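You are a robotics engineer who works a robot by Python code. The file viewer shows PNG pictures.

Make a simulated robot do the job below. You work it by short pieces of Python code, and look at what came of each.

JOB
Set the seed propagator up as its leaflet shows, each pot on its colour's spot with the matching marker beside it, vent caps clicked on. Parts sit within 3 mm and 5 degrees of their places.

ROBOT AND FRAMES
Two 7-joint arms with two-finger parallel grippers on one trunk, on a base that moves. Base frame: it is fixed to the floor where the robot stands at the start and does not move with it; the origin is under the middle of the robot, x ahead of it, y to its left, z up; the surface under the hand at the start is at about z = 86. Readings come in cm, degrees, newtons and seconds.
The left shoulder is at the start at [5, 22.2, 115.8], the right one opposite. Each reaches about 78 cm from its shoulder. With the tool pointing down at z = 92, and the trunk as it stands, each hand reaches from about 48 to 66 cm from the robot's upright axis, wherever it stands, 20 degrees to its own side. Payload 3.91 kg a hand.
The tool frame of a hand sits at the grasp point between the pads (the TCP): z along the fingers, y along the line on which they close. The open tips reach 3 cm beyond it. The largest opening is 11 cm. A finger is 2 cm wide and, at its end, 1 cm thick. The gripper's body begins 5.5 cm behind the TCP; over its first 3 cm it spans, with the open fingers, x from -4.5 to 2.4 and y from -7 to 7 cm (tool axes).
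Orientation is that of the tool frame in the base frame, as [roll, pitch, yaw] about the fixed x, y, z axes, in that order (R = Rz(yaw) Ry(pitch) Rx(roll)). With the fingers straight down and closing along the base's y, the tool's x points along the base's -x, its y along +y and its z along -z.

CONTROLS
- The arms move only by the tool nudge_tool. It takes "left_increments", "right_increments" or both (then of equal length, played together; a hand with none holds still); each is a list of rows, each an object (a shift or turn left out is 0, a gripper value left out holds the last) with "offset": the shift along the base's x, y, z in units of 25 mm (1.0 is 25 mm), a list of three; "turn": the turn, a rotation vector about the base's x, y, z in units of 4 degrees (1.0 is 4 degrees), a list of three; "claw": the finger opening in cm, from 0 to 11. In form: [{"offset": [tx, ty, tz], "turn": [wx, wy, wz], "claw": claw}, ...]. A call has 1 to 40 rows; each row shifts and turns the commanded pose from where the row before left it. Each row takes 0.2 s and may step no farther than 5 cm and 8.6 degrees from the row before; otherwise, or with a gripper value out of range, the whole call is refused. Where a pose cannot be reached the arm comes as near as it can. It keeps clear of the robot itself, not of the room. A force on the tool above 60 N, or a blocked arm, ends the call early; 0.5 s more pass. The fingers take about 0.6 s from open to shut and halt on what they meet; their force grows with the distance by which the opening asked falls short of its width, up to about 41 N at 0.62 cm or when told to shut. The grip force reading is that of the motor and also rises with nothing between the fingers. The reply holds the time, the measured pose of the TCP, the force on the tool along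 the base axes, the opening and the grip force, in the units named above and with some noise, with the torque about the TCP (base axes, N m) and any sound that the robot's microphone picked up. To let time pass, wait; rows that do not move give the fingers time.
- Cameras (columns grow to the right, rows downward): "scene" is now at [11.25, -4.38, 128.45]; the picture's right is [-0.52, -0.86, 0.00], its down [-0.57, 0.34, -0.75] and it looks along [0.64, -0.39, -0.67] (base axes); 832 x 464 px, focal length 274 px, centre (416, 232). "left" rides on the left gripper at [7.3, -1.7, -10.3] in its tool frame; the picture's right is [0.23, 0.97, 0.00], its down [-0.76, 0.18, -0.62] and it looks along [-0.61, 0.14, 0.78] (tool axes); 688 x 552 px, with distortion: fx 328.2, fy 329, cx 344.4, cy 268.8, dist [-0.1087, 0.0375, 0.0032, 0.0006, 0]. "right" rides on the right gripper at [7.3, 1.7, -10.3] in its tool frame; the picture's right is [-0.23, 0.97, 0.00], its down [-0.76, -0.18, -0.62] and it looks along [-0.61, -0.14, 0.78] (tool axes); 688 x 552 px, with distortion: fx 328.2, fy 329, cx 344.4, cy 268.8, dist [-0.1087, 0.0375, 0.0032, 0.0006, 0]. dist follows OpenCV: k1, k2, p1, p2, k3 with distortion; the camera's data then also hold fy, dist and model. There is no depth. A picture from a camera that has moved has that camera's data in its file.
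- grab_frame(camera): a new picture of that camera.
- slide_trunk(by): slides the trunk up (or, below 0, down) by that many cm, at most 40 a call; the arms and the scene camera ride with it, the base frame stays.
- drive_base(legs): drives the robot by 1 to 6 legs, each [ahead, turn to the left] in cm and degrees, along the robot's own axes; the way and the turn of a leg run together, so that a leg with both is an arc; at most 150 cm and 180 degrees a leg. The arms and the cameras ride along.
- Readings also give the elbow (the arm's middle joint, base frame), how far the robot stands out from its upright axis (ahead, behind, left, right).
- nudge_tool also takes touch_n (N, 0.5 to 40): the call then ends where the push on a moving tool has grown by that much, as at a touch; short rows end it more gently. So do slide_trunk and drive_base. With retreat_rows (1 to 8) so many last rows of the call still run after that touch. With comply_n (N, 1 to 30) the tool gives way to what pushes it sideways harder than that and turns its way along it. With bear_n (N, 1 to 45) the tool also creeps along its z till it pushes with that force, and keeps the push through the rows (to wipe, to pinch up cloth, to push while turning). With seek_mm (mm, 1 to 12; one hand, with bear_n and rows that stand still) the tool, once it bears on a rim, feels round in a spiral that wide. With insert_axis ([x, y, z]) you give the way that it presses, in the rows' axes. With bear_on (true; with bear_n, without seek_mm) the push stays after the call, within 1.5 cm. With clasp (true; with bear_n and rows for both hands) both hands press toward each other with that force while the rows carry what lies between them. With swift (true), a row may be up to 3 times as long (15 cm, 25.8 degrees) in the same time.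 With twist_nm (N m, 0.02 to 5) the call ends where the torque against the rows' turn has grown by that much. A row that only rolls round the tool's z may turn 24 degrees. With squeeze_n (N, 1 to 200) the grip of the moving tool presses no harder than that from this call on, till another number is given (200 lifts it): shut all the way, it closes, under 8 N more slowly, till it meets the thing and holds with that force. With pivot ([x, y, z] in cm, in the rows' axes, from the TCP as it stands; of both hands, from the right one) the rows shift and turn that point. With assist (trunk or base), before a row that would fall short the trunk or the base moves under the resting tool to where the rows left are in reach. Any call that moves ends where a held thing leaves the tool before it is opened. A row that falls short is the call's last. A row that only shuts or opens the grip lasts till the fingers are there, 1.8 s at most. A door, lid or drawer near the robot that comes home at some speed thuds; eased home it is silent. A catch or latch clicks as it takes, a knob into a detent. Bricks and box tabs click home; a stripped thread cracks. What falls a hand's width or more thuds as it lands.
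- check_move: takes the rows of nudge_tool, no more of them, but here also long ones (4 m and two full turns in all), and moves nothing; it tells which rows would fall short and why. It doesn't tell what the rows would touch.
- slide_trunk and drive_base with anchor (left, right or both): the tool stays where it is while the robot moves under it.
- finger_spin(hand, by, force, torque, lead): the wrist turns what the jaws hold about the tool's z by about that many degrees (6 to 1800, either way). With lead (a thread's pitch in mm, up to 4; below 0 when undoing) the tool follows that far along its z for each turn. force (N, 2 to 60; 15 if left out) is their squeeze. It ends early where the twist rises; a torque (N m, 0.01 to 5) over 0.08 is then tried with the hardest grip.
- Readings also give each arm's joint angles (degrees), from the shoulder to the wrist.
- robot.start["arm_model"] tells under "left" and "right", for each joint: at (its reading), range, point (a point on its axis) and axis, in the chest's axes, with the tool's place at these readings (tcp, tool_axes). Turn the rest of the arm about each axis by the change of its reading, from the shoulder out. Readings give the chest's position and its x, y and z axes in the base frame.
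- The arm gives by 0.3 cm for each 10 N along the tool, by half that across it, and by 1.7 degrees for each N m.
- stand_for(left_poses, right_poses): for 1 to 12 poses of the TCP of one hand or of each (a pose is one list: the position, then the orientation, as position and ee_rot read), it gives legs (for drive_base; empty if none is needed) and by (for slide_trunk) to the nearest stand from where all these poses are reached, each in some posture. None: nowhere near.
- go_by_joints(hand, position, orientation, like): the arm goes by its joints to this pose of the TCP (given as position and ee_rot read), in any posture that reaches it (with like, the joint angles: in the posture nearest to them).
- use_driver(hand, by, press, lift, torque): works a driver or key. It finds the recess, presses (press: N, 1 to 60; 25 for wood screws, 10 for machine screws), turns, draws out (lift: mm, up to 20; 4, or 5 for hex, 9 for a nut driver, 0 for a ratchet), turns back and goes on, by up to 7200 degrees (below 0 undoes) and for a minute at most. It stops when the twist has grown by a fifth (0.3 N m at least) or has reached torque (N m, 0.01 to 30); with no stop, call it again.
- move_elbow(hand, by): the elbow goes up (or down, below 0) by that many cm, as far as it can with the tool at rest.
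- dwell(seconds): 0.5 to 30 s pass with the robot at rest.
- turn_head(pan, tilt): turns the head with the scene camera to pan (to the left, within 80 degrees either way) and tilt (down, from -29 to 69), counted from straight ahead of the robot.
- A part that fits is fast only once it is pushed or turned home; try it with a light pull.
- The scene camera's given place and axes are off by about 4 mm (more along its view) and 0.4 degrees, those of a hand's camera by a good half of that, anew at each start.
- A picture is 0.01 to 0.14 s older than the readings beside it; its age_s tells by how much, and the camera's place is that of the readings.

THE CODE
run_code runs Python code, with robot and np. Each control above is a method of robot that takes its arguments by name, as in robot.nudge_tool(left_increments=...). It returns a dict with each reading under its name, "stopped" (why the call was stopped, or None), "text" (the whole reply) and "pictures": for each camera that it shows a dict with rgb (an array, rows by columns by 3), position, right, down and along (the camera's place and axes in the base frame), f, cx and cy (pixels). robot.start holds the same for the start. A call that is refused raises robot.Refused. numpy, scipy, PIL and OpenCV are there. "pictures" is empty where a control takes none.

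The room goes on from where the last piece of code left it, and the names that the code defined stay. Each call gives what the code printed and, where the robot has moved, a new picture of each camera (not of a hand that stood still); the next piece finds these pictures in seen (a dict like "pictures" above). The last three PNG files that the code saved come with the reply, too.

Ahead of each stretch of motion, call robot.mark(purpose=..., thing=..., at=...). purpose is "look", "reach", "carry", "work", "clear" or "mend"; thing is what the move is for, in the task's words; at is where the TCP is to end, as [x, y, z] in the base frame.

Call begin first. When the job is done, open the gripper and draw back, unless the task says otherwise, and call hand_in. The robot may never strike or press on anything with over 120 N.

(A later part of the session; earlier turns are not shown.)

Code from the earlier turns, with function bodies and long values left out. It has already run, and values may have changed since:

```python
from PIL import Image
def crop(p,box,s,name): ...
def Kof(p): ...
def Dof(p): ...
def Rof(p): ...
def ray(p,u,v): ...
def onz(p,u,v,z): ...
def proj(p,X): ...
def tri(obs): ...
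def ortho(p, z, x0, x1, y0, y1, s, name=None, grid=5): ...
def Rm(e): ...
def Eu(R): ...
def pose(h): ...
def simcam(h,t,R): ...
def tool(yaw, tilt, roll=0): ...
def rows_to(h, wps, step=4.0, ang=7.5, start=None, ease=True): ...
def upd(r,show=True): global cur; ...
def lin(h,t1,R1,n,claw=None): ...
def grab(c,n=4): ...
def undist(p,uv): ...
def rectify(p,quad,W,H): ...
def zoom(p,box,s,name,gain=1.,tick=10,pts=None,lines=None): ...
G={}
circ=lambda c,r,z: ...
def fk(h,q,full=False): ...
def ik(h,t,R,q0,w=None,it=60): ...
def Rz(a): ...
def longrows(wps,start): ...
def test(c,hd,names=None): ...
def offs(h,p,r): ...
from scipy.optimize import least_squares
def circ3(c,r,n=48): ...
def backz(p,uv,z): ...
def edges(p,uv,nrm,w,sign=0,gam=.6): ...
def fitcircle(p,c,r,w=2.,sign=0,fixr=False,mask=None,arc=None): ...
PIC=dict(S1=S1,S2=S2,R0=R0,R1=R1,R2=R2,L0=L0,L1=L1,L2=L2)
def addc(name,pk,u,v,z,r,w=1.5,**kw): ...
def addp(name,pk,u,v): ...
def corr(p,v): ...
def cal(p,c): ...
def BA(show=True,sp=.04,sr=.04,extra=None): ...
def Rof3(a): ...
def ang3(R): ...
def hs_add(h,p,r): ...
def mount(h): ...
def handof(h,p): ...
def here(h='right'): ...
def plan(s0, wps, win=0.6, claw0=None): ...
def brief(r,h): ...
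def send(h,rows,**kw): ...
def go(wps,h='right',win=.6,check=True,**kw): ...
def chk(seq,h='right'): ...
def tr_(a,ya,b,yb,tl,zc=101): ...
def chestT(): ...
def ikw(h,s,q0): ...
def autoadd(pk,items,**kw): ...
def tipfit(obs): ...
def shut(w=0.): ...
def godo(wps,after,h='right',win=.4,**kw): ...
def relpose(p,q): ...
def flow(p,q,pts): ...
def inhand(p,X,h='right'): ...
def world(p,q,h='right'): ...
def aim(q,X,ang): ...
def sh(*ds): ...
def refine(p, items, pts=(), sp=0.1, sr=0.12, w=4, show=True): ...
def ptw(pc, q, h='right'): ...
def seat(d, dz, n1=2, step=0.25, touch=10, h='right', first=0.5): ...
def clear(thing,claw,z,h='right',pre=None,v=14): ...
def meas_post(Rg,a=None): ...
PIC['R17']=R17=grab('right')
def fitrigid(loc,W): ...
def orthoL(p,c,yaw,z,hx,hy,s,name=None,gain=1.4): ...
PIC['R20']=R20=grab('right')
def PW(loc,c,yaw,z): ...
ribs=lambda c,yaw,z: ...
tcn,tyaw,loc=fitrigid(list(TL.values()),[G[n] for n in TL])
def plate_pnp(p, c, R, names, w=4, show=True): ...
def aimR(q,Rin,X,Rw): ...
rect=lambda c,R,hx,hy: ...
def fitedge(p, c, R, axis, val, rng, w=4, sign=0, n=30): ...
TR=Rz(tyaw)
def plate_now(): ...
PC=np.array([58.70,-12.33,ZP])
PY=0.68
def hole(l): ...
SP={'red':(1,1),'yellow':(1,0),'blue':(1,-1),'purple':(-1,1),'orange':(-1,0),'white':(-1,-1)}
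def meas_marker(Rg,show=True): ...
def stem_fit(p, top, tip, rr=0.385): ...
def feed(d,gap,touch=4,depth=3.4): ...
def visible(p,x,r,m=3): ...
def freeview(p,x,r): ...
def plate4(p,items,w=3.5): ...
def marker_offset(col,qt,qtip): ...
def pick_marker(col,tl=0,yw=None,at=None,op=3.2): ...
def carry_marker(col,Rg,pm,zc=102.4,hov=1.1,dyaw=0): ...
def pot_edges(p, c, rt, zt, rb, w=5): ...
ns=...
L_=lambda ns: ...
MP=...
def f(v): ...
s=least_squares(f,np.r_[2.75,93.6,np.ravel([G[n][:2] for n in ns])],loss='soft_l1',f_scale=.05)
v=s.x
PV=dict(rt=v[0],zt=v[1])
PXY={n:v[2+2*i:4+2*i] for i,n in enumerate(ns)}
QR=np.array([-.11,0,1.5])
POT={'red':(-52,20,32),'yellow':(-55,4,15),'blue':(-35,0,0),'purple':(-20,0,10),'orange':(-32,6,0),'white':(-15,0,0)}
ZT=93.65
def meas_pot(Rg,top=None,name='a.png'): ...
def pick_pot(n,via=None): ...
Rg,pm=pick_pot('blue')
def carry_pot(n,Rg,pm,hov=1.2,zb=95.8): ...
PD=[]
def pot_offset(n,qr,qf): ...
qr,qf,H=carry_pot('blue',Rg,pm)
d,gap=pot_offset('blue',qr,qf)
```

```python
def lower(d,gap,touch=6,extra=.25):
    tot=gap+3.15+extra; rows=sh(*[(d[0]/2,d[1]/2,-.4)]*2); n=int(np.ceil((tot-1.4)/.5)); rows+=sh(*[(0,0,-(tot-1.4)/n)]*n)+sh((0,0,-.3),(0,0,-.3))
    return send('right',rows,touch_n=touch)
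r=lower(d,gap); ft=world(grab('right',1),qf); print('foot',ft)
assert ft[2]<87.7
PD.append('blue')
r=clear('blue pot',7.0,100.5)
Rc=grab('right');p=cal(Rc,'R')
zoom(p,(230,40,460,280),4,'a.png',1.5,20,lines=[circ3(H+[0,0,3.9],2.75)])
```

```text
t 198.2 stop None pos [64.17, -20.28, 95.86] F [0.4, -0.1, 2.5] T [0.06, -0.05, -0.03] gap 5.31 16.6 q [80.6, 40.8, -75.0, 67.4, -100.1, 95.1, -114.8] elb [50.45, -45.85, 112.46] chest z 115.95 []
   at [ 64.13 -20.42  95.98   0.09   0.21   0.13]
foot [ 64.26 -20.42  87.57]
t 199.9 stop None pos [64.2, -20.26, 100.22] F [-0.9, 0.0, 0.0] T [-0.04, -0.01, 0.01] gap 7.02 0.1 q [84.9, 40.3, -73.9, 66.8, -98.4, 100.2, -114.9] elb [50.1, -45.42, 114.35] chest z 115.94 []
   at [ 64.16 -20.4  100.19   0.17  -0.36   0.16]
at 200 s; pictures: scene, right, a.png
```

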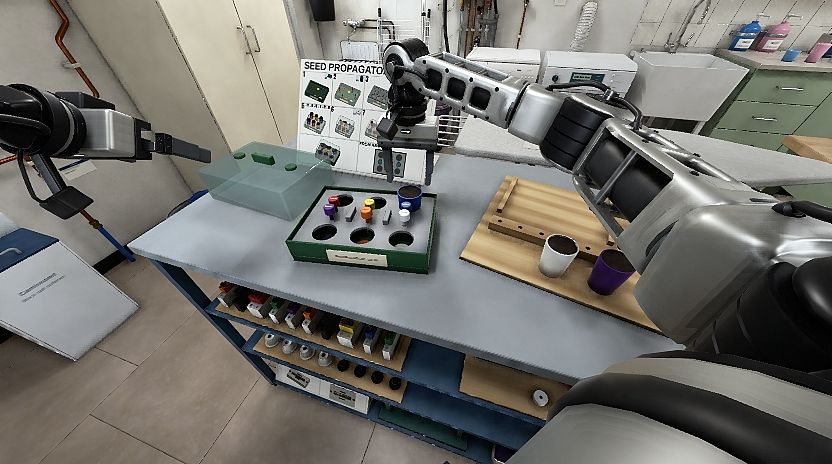

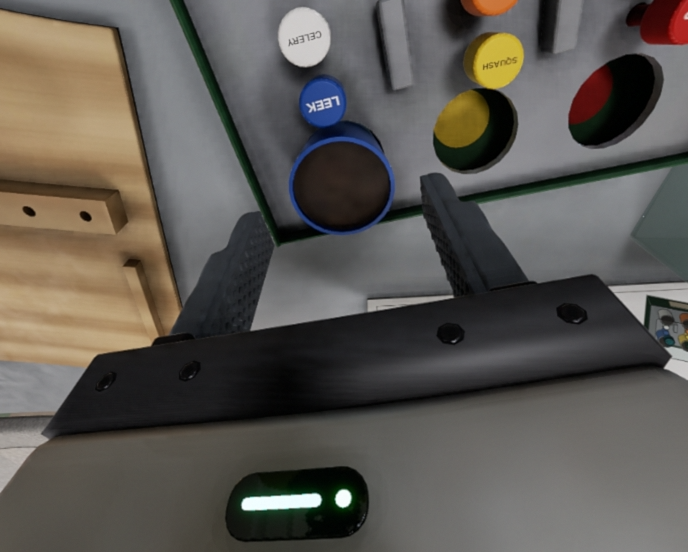

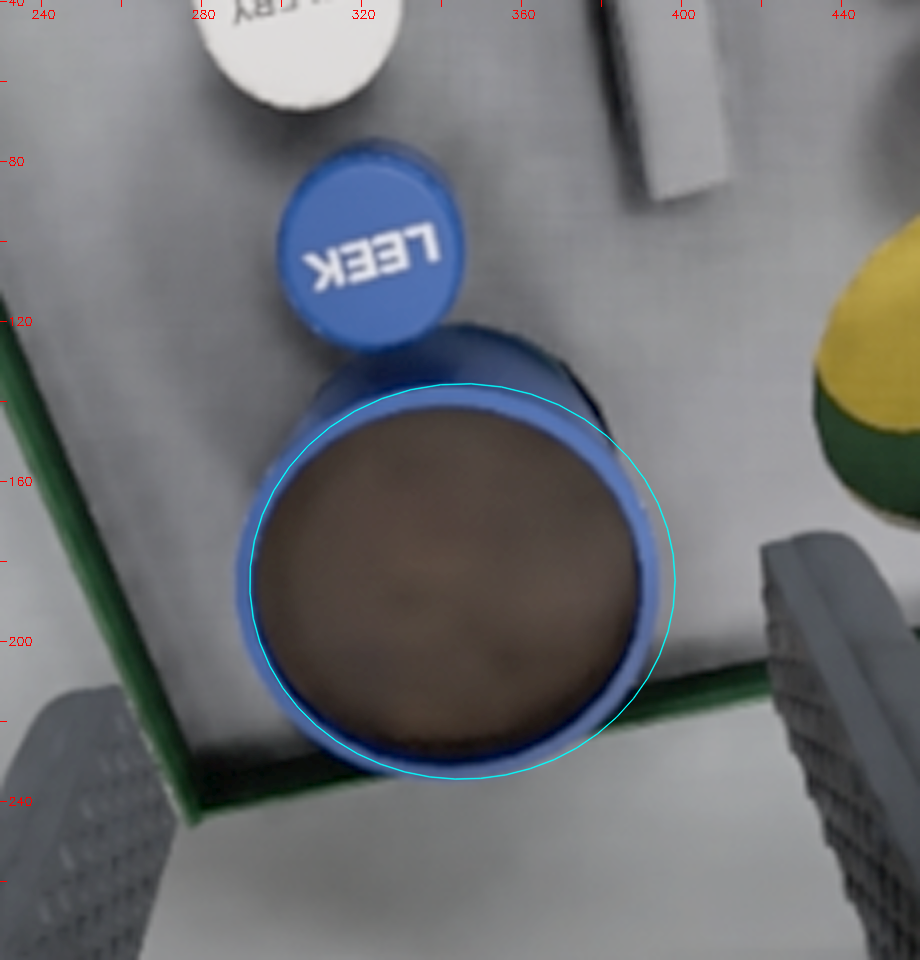

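```python
def big_items(p,skip):
    items=[]
    for c_,(a,b) in SP.items():
        l=(5.6*a,8*b)
        if c_ not in skip and freeview(p,hole(l),2.5):
            u=p['position']-hole(l); items.append((l,2.51,dict(fixr=True,arc=(np.degrees(np.arctan2(u[1],u[0])),75),sign=1)))
    return items
c4,Rp4=plate4(p,big_items(p,PD)); H2=c4+Rp4@[5.6,-8,0]
c=fitcircle(p,H2+[0,0,3.9],2.5,5,sign=1,arc=(180,70),fixr=True)[0]; print('rim-hole',c-H2)
Tc2=np.r_[tcn,91.38]+(c4-PC)*[0,0,1]
print('back rim',fitedge(p,Tc2,TR,0,10,(0,10),4,1),'right rim',fitedge(p,Tc2,TR,1,-14,(-2,7),4,1),'plate shift in tray axes',TR.T@(c4-np.r_[tcn,c4[2]]))
print('pot vs spot (stated frame)',TR.T@(c-np.r_[tcn,c[2]])-[5.6,-8,0])
```

```text
plate shift [-0.08 -0.1   0.12  0.04] res 0.12 2
rim-hole [ 0.   -0.09  3.9 ]
back rim (9.827, 0.26, 30) right rim (-13.941, 0.24, 30) plate shift in tray axes [-0.02 -0.07  0.  ]
pot vs spot (stated frame) [-0.01 -0.16  0.  ]
at 200 s; pictures: none, as the robot has not moved
```

```python
Rg,pm=pick_pot('yellow'); print(PXY['yellow'],inhand(Rg,pm)); Image.open('a.png').save('b.png')
qr,qf,H=carry_pot('yellow',Rg,pm)
d,gap=pot_offset('yellow',qr,qf); print(d,gap)
```

```text
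t 204.7 stop None pos [51.69, -85.23, 94.93] F [0.6, 0.6, -0.1] T [0.02, -0.03, 0.0] gap 7.02 0.0 q [82.3, 129.2, -94.0, 78.7, -86.1, 78.3, -135.7] elb [23.33, -76.44, 117.87] chest z 115.93 []
   at [ 51.81 -85.17  94.96 -54.89   4.15  -0.04]
t 205.9 stop None pos [51.69, -85.23, 94.92] F [-0.7, -0.4, 0.0] T [0.01, -0.02, 0.01] gap 5.33 15.2 q [82.3, 129.2, -94.0, 78.7, -86.1, 78.3, -135.7] elb [23.33, -76.44, 117.87] chest z 115.93 []
   at [ 51.81 -85.18  94.95 -54.87   4.14  -0.06]
rim (array([ 52.01, -85.49,  93.65]), 2.5, 0.11665356314024773, 19) foot (array([ 51.98, -85.5 ,  86.62]), 2.1, 0.14883124275068965, 12)
[ 51.91 -85.47] [-0.28 -0.01  1.32]
t 211.6 stop None pos [64.22, -12.43, 100.23] F [-0.2, -0.1, -1.0] T [0.02, -0.01, 0.0] gap 5.32 16.0 q [86.2, 25.3, -72.8, 51.9, -106.0, 97.6, -130.1] elb [48.97, -37.52, 114.45] chest z 115.92 []
   at [ 64.22 -12.54 100.35  14.75   4.21  -0.33]
hole [ 64.3  -12.26  90.57] top [ 64.59 -12.46  99.05] [ 64.59 -12.45  99.05] foot [ 64.61 -12.49  92.  ] (array([ 64.59, -12.66,  92.05]), 2.1, 0.23824453302920212, 10)
[-0.31  0.22] 1.426472724772907
at 212 s; pictures: scene, right, b.png, a.png
```

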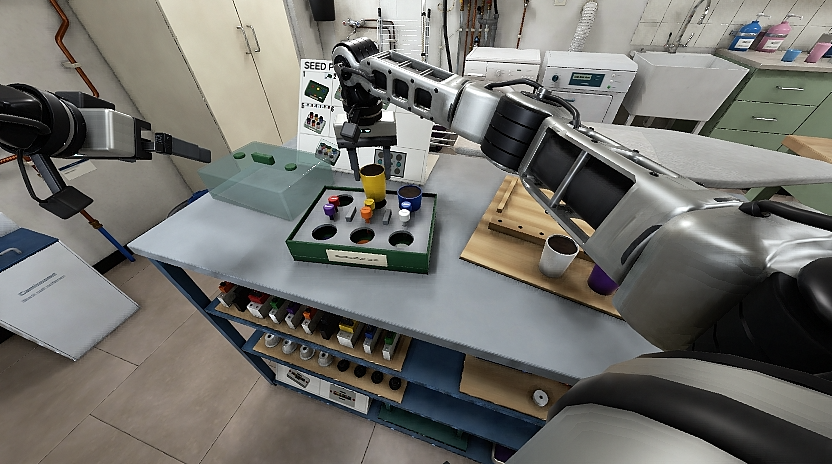

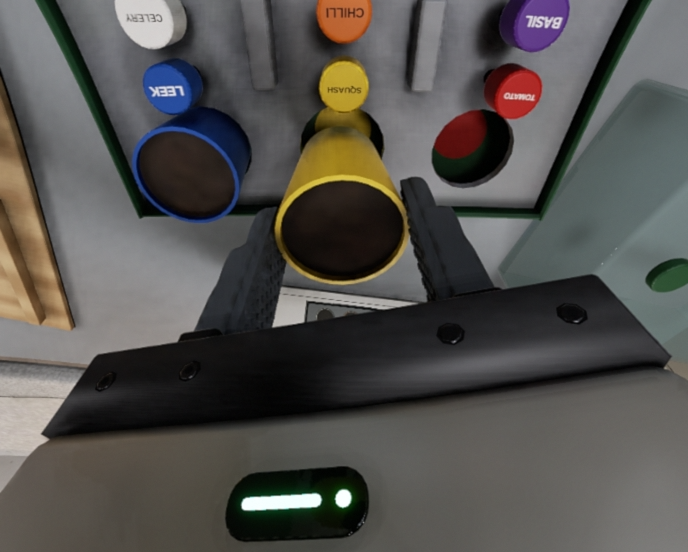

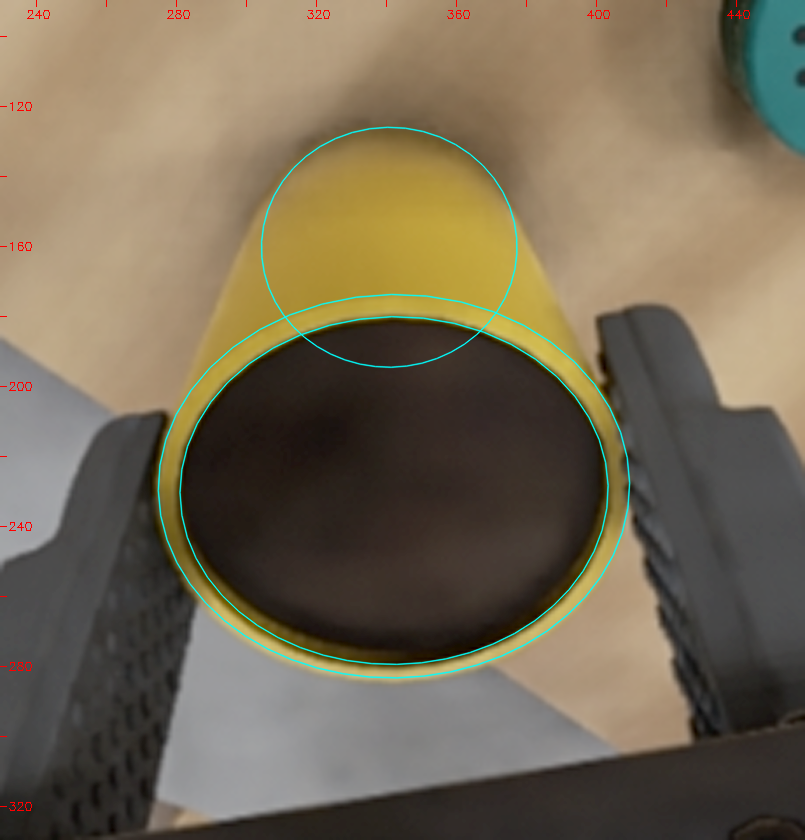

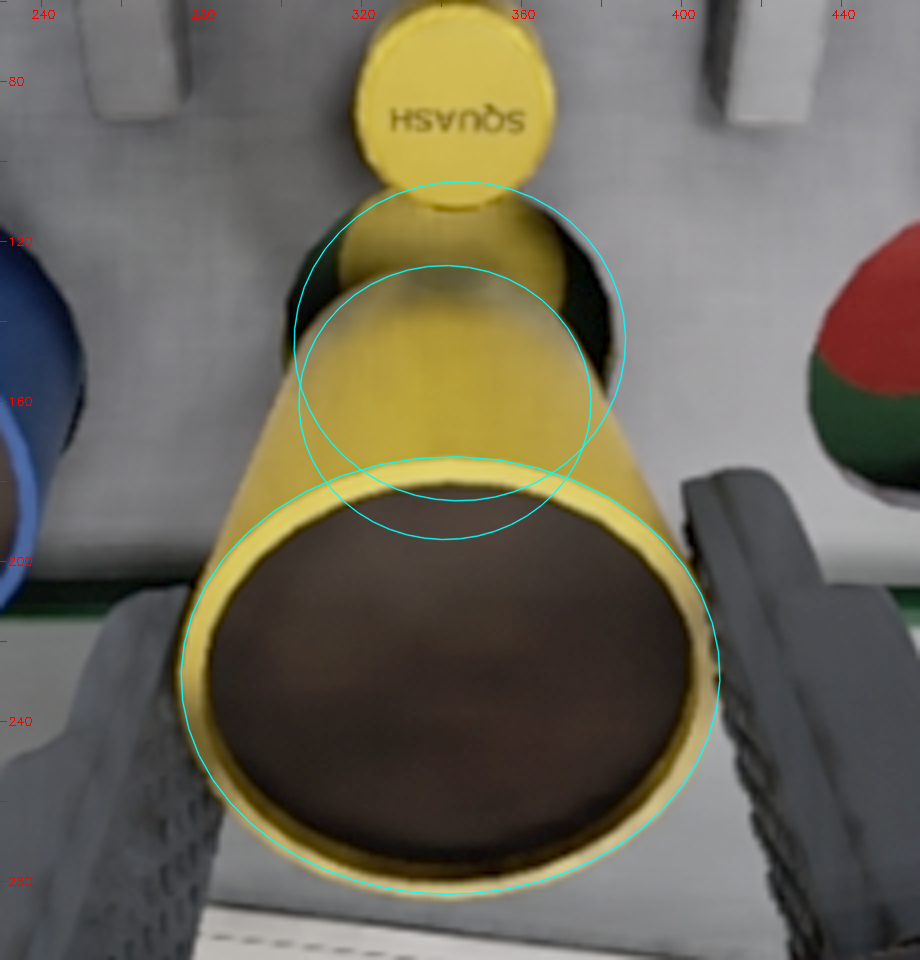

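```python
print(here('right'),d,gap,qr,qf,H)
```

```text
[ 64.22 -12.54 100.35  14.75   4.21  -0.33] [-0.31  0.22] 1.426472724772907 [-0.28 -0.01  1.32] [ 0.23 -0.    8.36] [ 64.3  -12.26  90.57]
at 212 s; pictures: none, as the robot has not moved
```

```python
Rh=grab('right',3);p=cal(Rh,'R'); top=world(Rh,qr); ft=world(Rh,qf); print(top,ft,H)
for a in (90,-90,100,-75):
    print(a,fitcircle(p,H,2.51,5,fixr=True,sign=1,arc=(a+180+14,25)))
print('red',hole((5.6,8)),fitcircle(p,hole((5.6,8)),2.51,5,fixr=True,sign=1))
print('orange',hole((-5.6,0)),fitcircle(p,hole((-5.6,0)),2.51,5,fixr=True,sign=1))
print('purple',hole((-5.6,8)),fitcircle(p,hole((-5.6,8)),2.51,5,fixr=True,sign=1))
print('white',hole((-5.6,-8)),fitcircle(p,hole((-5.6,-8)),2.51,5,fixr=True,sign=1))
zoom(p,(230,60,460,300),4,'a.png',1.5,20,lines=[circ3(H,2.5),circ3(ft,2.1),circ3(top,2.75)])
zoom(p,(0,0,688,552),1.5,'b.png',1.3,50,lines=[circ3(hole((5.6*a,8*b)),2.5) for a,b in SP.values()])
```

```text
[ 64.59 -12.46  99.05] [ 64.61 -12.49  92.  ] [ 64.3  -12.26  90.57]
90 (array([ 64.69, -12.47,  90.57]), 2.51, 8.032217855888071e-08, 2)
-90 (array([ 64.32, -12.45,  90.57]), 2.51, 0.160223800456412, 7)
100 (array([ 64.06, -12.45,  90.57]), 2.51, 0.07904248241606508, 4)
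-75 (array([ 64.32, -12.46,  90.57]), 2.51, 0.09209083084383685, 8)
red [64.2  -4.26 90.57] (array([64.21, -4.38, 90.57]), 2.51, 0.16703827040033878, 59)
Traceback (most recent call last):
  File "code92", line 5, in <module>
    print('orange',hole((-5.6,0)),fitcircle(p,hole((-5.6,0)),2.51,5,fixr=True,sign=1))
                                  ~~~~~~~~~^^^^^^^^^^^^^^^^^^^^^^^^^^^^^^^^^^^^^^^^^^
  File "code17", line 28, in fitcircle
    ok=g>.2*np.percentile(g[g>0],70)
            ~~~~~~~~~~~~~^^^^^^^^^^^
IndexError: index -1 is out of bounds for axis 0 with size 0
at 212 s; pictures: none, as the robot has not moved
```

```python
zoom(p,(230,60,460,300),4,'a.png',1.5,20,lines=[circ3(H+[0,-.15,0],2.5),circ3(ft,2.1),circ3(top,2.75)])
zoom(p,(0,0,688,552),1.5,'b.png',1.3,50,lines=[circ3(hole((5.6*a,8*b)),2.5) for a,b in SP.values()])
```

```text
at 212 s; pictures: a.png, b.png
```

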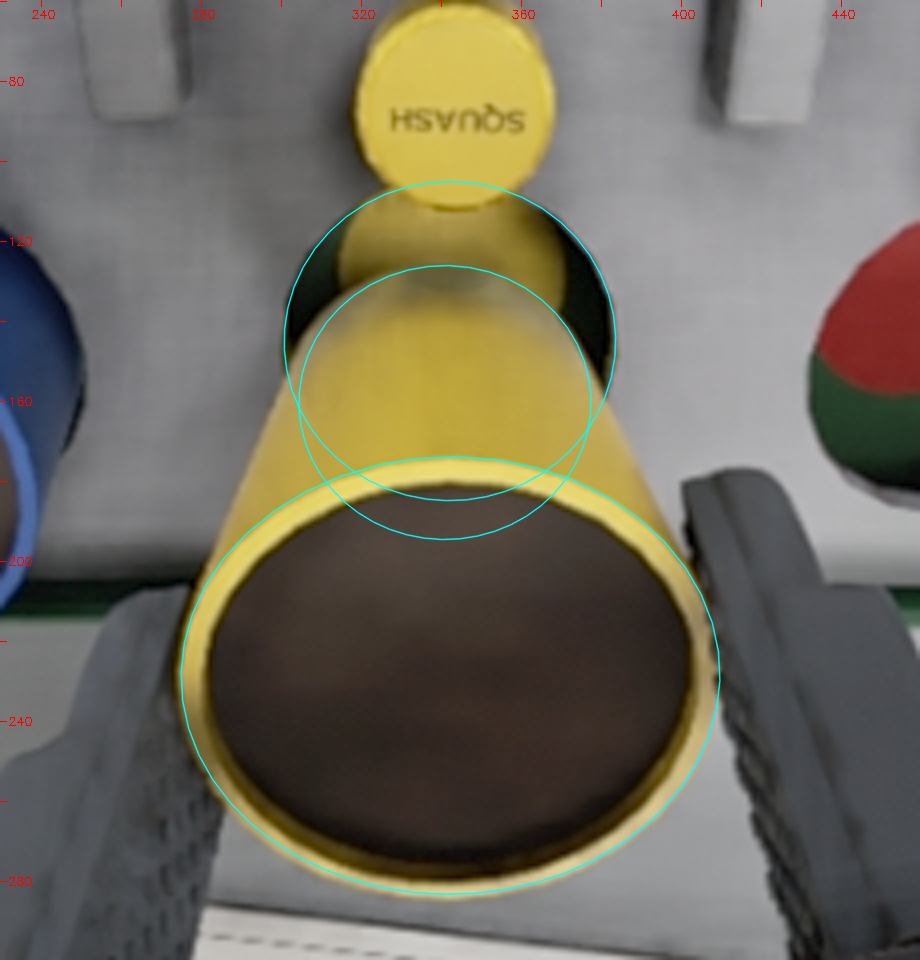

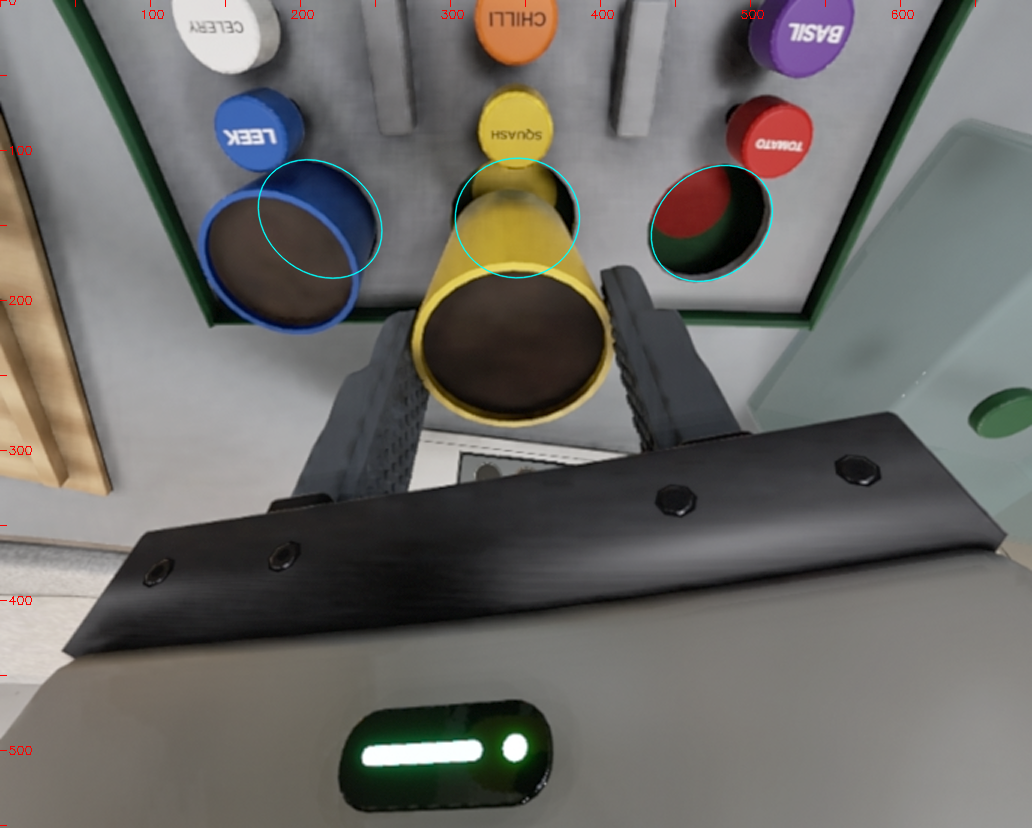

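```python
robot.mark(purpose='carry',thing='yellow pot to the yellow spot',at=[63.93,-12.46,95.7])
r=lower(np.array([-.29,.08]),1.43)
print(r['stopped'],r['right_contact_force'],here()); Rq=grab('right',1); print(world(Rq,qf),world(Rq,qr))
```

```text
t 214.6 stop stopped in row 11 (right hand): the force on the tool changed by as much as was asked; the commanded pose now lies on the row's line, as far along as the tool got pos [63.95, -12.22, 95.72] F [0.0, 0.1, 0.9] T [0.01, 0.02, 0.0] gap 5.32 15.3 q [81.7, 25.8, -73.9, 53.5, -107.0, 92.8, -128.9] elb [49.15, -37.8, 112.59] chest z 115.92 ["stopped in row 11 (right hand): the force on the tool changed by as much as was asked; the commanded pose now lies on the row's line, as far along as the tool got"]
   at [ 63.86 -12.35  95.8   14.69   4.34  -0.18]
stopped in row 11 (right hand): the force on the tool changed by as much as was asked; the commanded pose now lies on the row's line, as far along as the tool got [0.0, 0.1, 0.9] [ 63.86 -12.35  95.8   14.69   4.34  -0.18]
[ 64.25 -12.28  87.45] [ 64.23 -12.27  94.5 ]
at 215 s; pictures: scene, right
```

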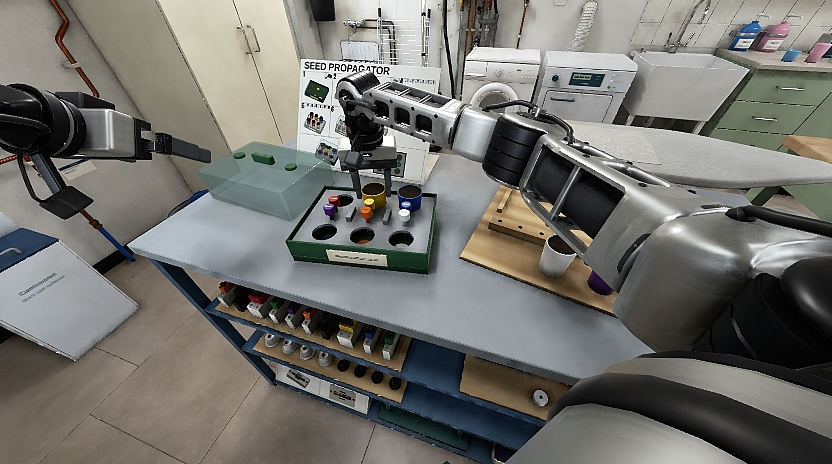

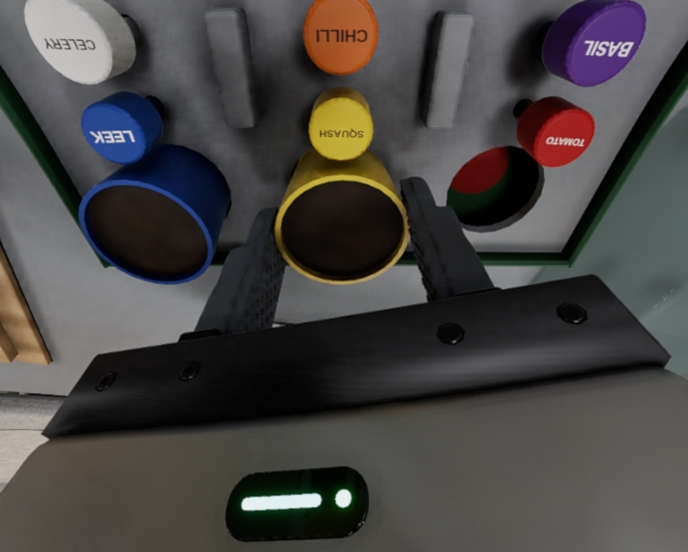

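```python
PD.append('yellow')
r=clear('yellow pot',7.0,100.5)
Rg,pm=pick_pot('red'); print(pm,here())
p=cal(Rg,'R'); zoom(p,(230,100,460,340),4,'a.png',1.5,20,lines=[circ3(pm,2.75),circ3([pm[0],pm[1],86.6],2.1)])
```

```text
t 216.2 stop None pos [63.82, -12.31, 100.68] F [0.4, 0.8, -0.1] T [0.01, 0.0, -0.03] gap 7.01 0.1 q [86.5, 25.7, -73.1, 53.4, -105.4, 97.8, -128.9] elb [49.08, -37.9, 114.8] chest z 115.92 []
   at [ 63.8  -12.38 100.58  14.62   4.34  -0.14]
t 221.5 stop None pos [64.64, -90.57, 95.01] F [0.7, 0.9, 0.2] T [-0.02, -0.01, -0.02] gap 7.01 0.1 q [75.1, 106.2, -93.2, 46.5, -86.2, 63.6, -145.7] elb [34.9, -73.05, 117.48] chest z 115.6 []
   at [ 64.66 -90.42  94.85 -51.81  19.88  -0.2 ]
t 222.9 stop None pos [64.65, -90.56, 95.01] F [-0.3, 0.0, 0.0] T [-0.02, 0.0, 0.0] gap 5.33 15.8 q [75.1, 106.2, -93.1, 46.6, -86.2, 63.6, -145.7] elb [34.78, -73.39, 117.53] chest z 115.6 []
   at [ 64.66 -90.41  94.85 -51.82  19.88  -0.19]
rim (array([ 65.21, -91.13,  93.65]), 2.5, 0.09680668616516278, 18) foot (array([ 65.03, -91.11,  86.62]), 2.1, 0.48824370703529374, 8)
[ 65.21 -91.13  93.65] [ 64.66 -90.41  94.85 -51.82  19.88  -0.19]
at 223 s; pictures: scene, right, a.png
```

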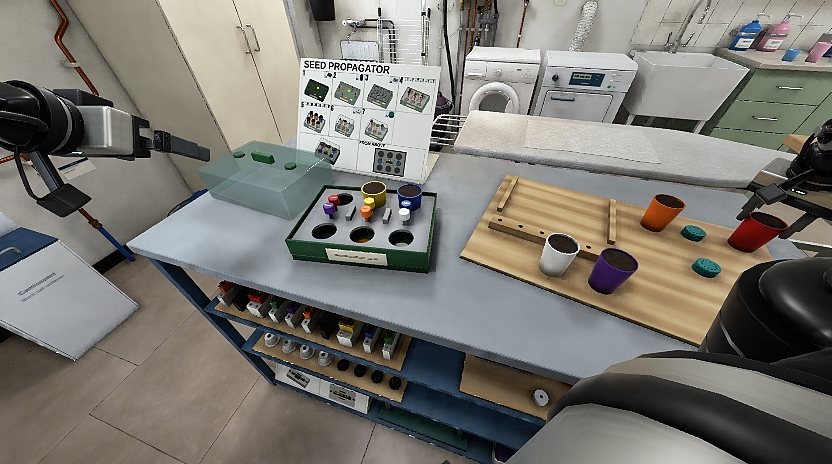

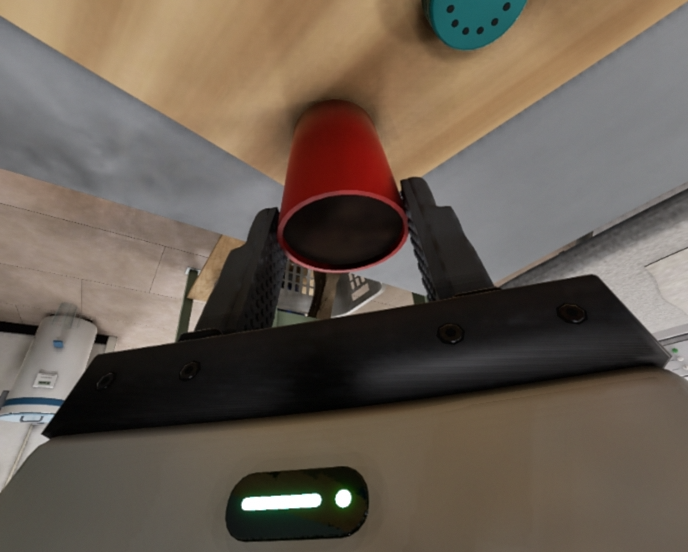

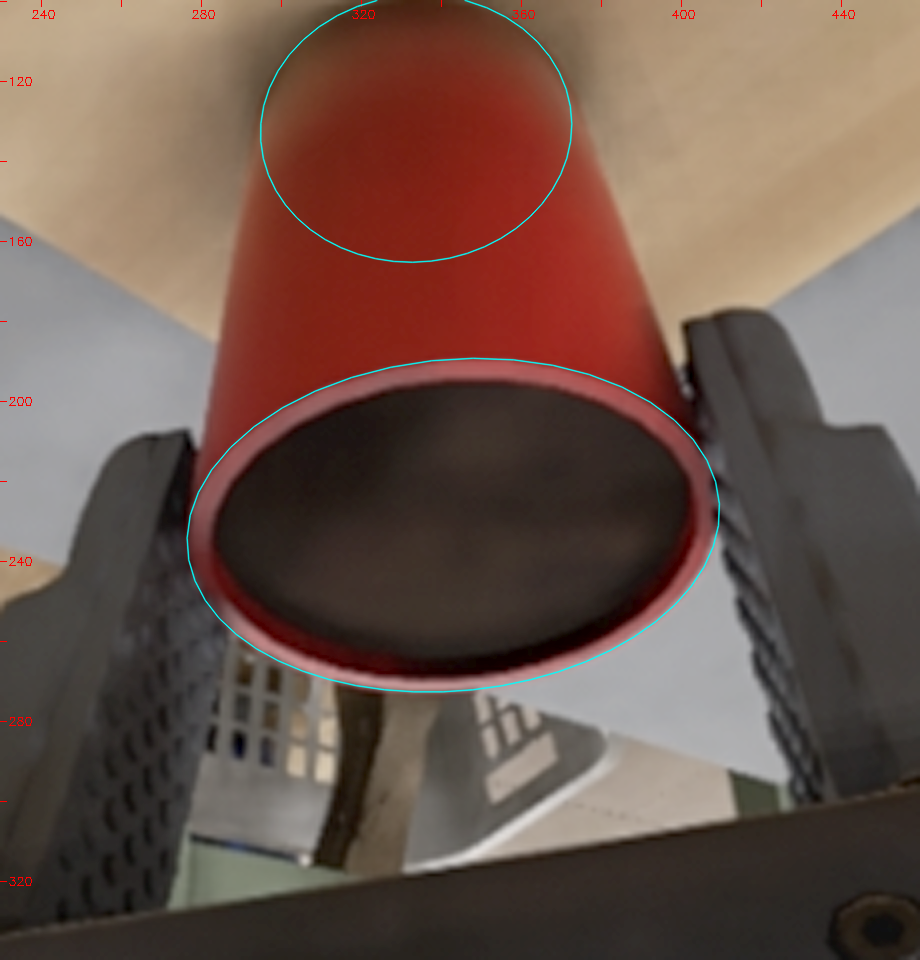

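```python
qr,qf,H=carry_pot('red',Rg,pm)
d,gap=pot_offset('red',qr,qf); print(d,gap)
```

```text
t 229.2 stop None pos [63.5, -4.94, 100.07] F [-0.6, -0.6, -0.1] T [0.02, 0.03, 0.02] gap 5.32 16.1 q [83.2, 19.9, -70.3, 55.6, -118.2, 85.1, -139.3] elb [48.07, -35.01, 113.25] chest z 115.9 []
   at [ 63.57  -5.1  100.13  31.79  19.94   0.3 ]
hole [64.2  -4.26 90.57] top [64.34 -4.62 98.93] [64.36 -4.63 98.93] foot [64.32 -4.56 91.88] (array([64.32, -4.63, 91.93]), 2.1, 0.12915046764676005, 15)
[-0.12  0.3 ] 1.3078051635283288
at 229 s; pictures: scene, right, a.png
```

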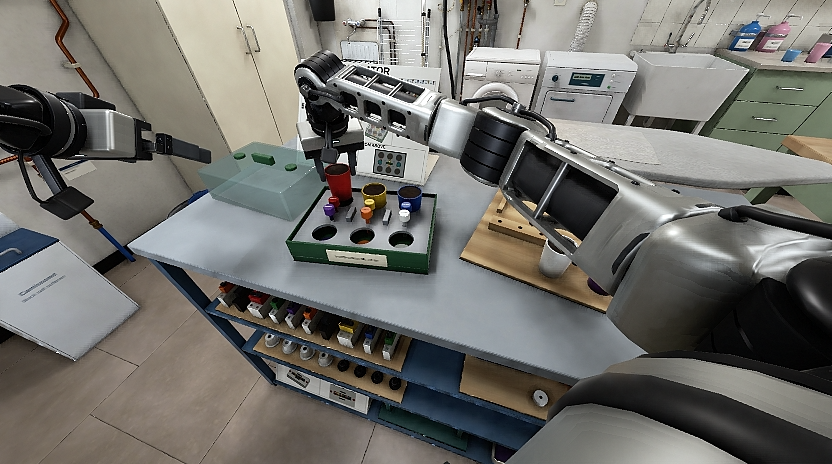

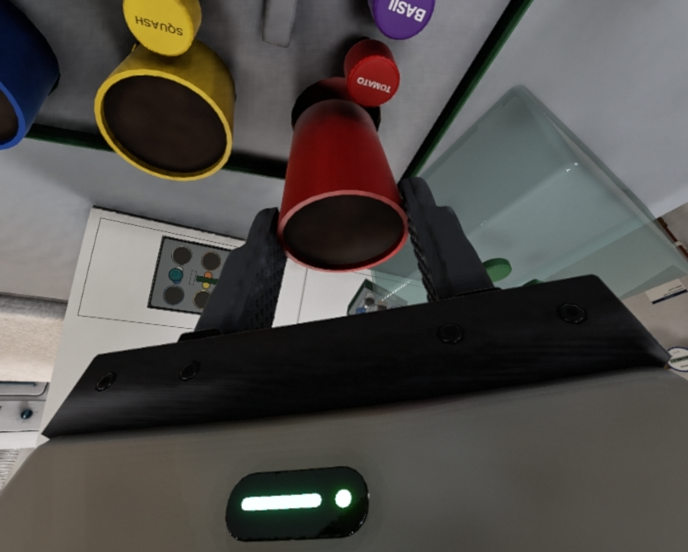

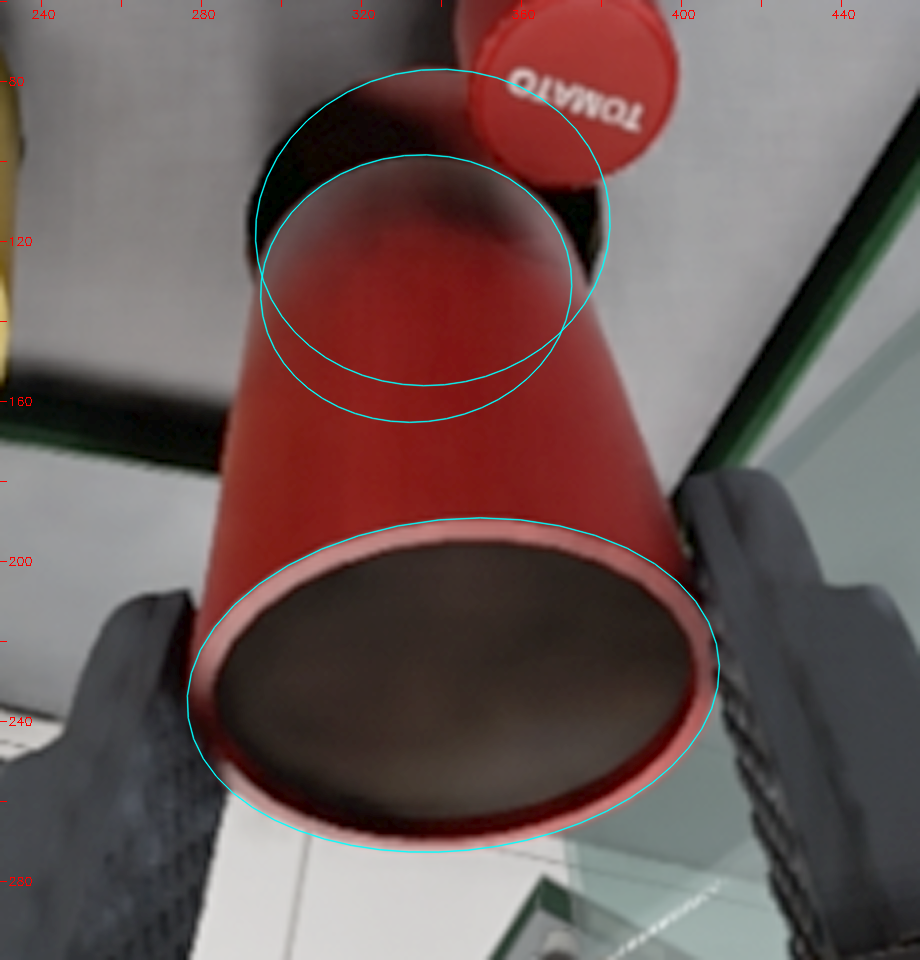

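```python
PIC['R26']=seen['right']
r=lower(np.array([-.07,.2]),1.31)
Rq=grab('right',1); print(world(Rq,qf),world(Rq,qr))
```

```text
t 231.7 stop None pos [63.49, -4.7, 95.85] F [-1.4, -0.5, 4.5] T [-0.01, 0.03, -0.01] gap 5.32 15.7 q [79.5, 19.1, -72.1, 54.1, -119.7, 80.6, -138.8] elb [47.5, -34.79, 111.13] chest z 115.95 []
   at [63.59 -4.68 95.71 31.92 19.93 -0.16]
[64.37 -4.2  87.46] [64.37 -4.21 94.51]
at 232 s; pictures: scene, right
```

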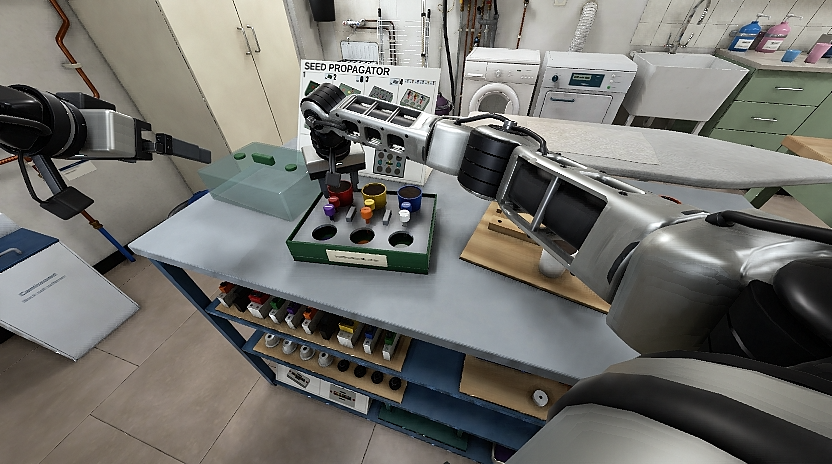

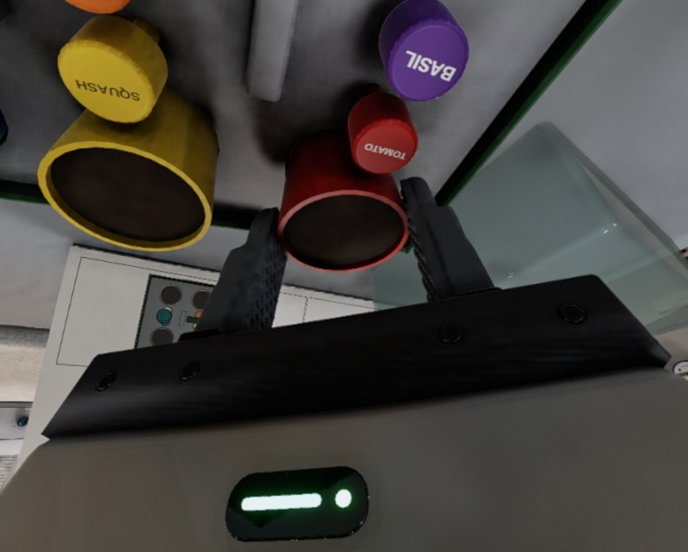

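```python
PIC['R27']=Rq
PD.append('red')
r=clear('red pot',7.0,100.5)
PIC['R28']=grab('right',3)
Rg,pm=pick_pot('purple'); print(pm,here())
p=cal(Rg,'R'); zoom(p,(230,100,460,340),4,'a.png',1.5,20,lines=[circ3(pm,2.75),circ3([pm[0],pm[1],86.6],2.1)])
```

```text
t 233.7 stop None pos [63.31, -4.92, 100.11] F [0.6, -0.1, -0.2] T [0.0, -0.01, 0.01] gap 7.01 0.1 q [83.8, 19.4, -71.3, 55.1, -117.7, 85.2, -139.1] elb [47.9, -35.19, 113.69] chest z 115.94 []
   at [ 63.43  -4.85 100.2   31.95  19.78  -0.28]
t 237.8 stop None pos [50.17, -58.27, 95.08] F [0.5, 0.9, -0.3] T [0.03, 0.03, 0.0] gap 7.01 0.0 q [66.7, 121.8, -81.2, 123.3, -85.8, 73.6, -118.0] elb [27.97, -75.37, 121.78] chest z 115.99 []
   at [ 50.05 -58.27  95.17 -20.14   0.15   0.38]
t 239.1 stop None pos [50.16, -58.28, 95.09] F [0.0, -0.2, 0.2] T [0.0, -0.04, 0.03] gap 5.37 15.2 q [66.7, 121.9, -81.2, 123.3, -85.8, 73.6, -118.0] elb [27.97, -75.37, 121.78] chest z 115.99 []
   at [ 50.03 -58.28  95.17 -20.12   0.17   0.38]
rim (array([ 50.16, -58.33,  93.65]), 2.5, 0.19648995550516604, 17) foot (array([ 50.04, -58.51,  86.62]), 2.1, 0.14343791222892596, 15)
[ 50.16 -58.33  93.65] [ 50.03 -58.28  95.17 -20.12   0.17   0.38]
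at 239 s; pictures: scene, right, a.png
```

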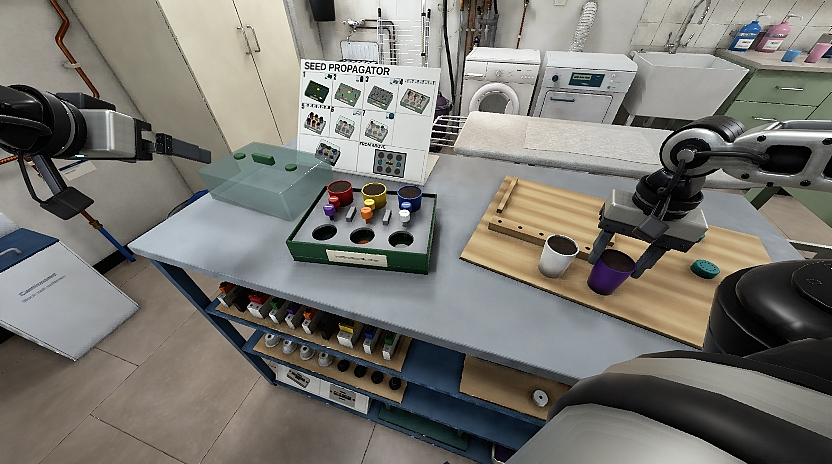

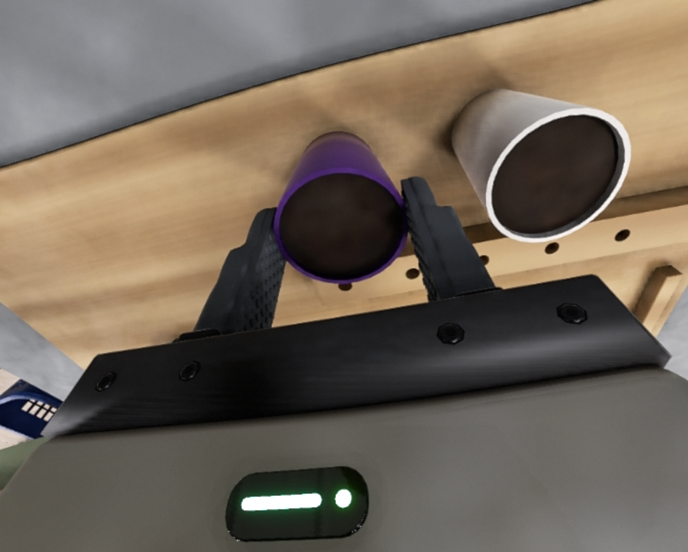

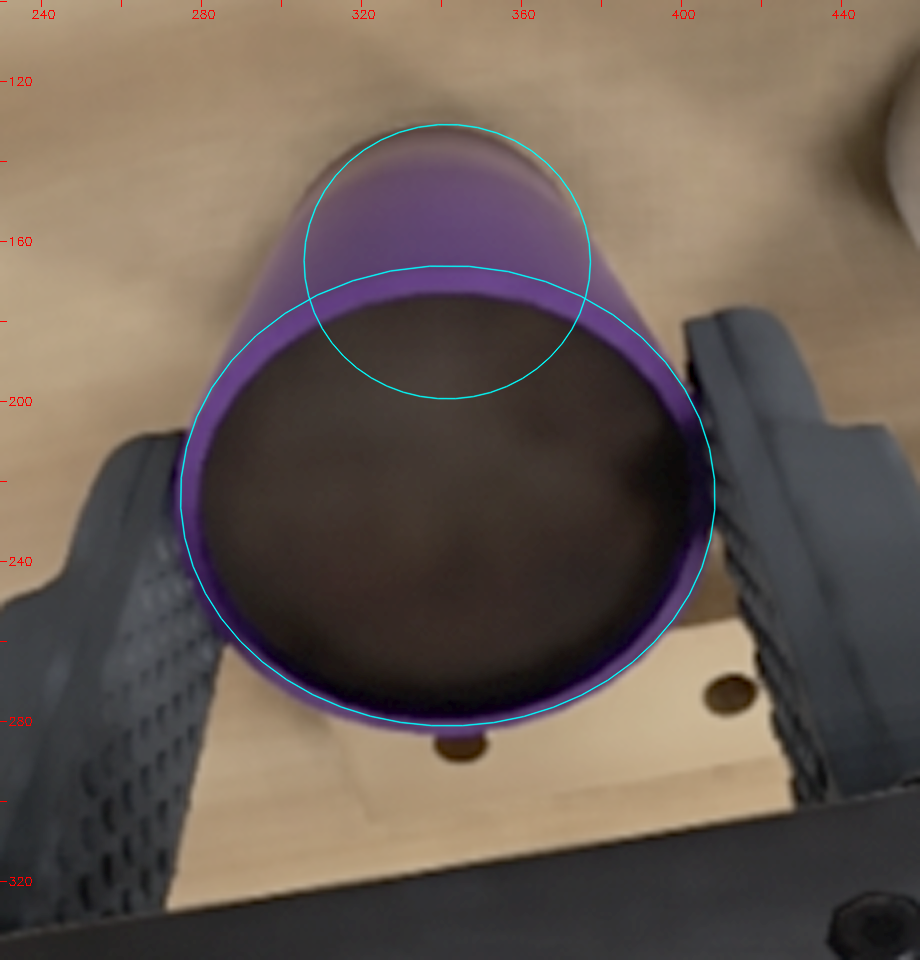

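```python
PIC['S_a']=seen['scene']
qr,qf,H=carry_pot('purple',Rg,pm)
d,gap=pot_offset('purple',qr,qf); print(d,gap)
```

```text
t 244.0 stop None pos [53.0, -4.24, 100.35] F [-0.9, 0.3, -0.7] T [0.0, -0.03, -0.01] gap 5.37 14.8 q [89.5, 14.5, -81.1, 56.2, -95.2, 96.7, -108.6] elb [46.63, -32.27, 115.71] chest z 115.98 []
   at [ 53.02  -4.41 100.28  10.12  -0.03   0.26]
plate shift [ 0.03 -0.11  0.03  0.12] res 0.04 3
hole [53.02 -4.51 90.6 ] top [53.16 -4.39 98.76] [53.16 -4.38 98.76] foot [53.13 -4.41 91.71] (array([53.09, -4.65, 91.76]), 2.1, 0.22190443857056946, 16)
[-0.12 -0.11] 1.1116063279997377
at 244 s; pictures: scene, right, a.png
```

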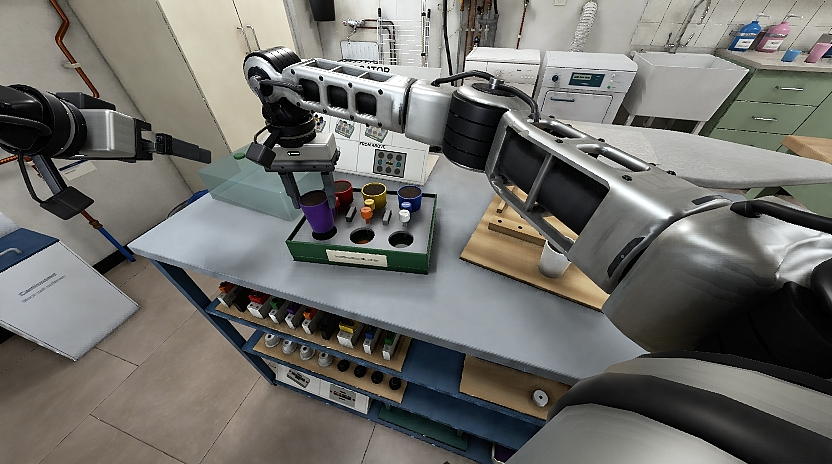

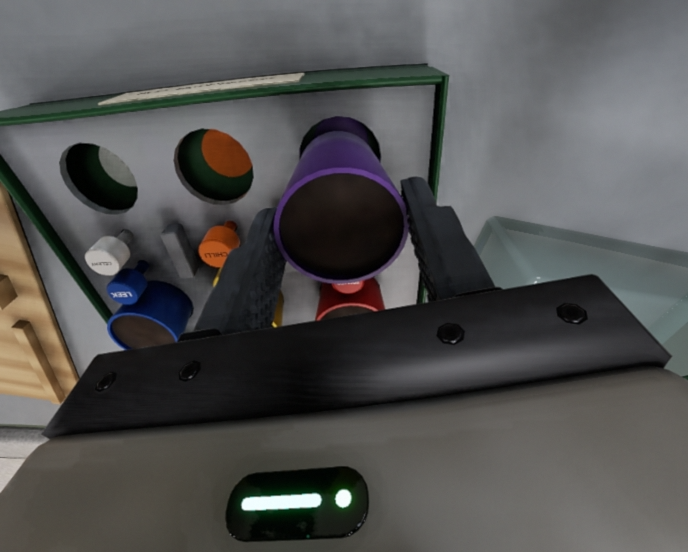

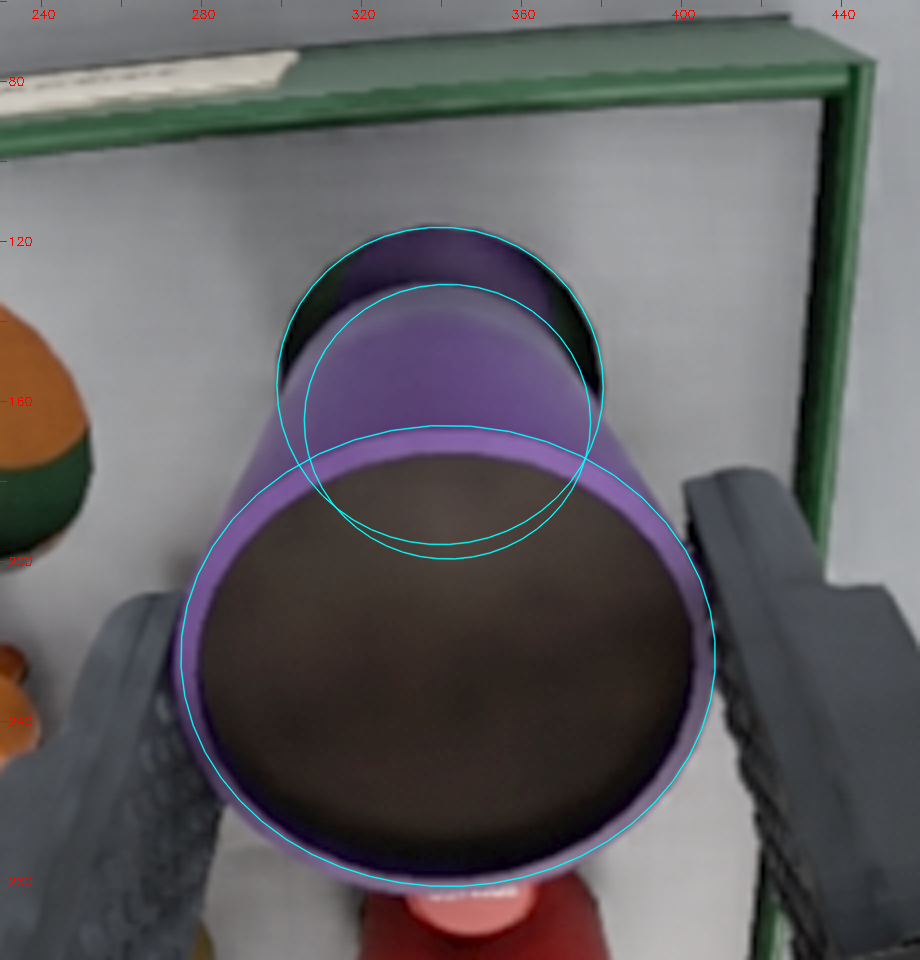

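```python
PIC['R29']=seen['right']
r=lower(np.array([-.1,.0]),1.14)
Rq=grab('right',1); print(world(Rq,qf),world(Rq,qr))
```

```text
t 246.5 stop None pos [52.71, -4.47, 95.89] F [2.9, -0.1, 1.2] T [0.0, -0.03, 0.01] gap 5.37 15.7 q [85.2, 15.3, -82.7, 58.2, -97.1, 92.2, -107.5] elb [46.79, -32.86, 113.8] chest z 115.98 []
   at [52.68 -4.53 95.94 10.03  0.06  0.39]
[52.8  -4.52 87.37] [52.81 -4.52 94.42]
at 247 s; pictures: scene, right
```

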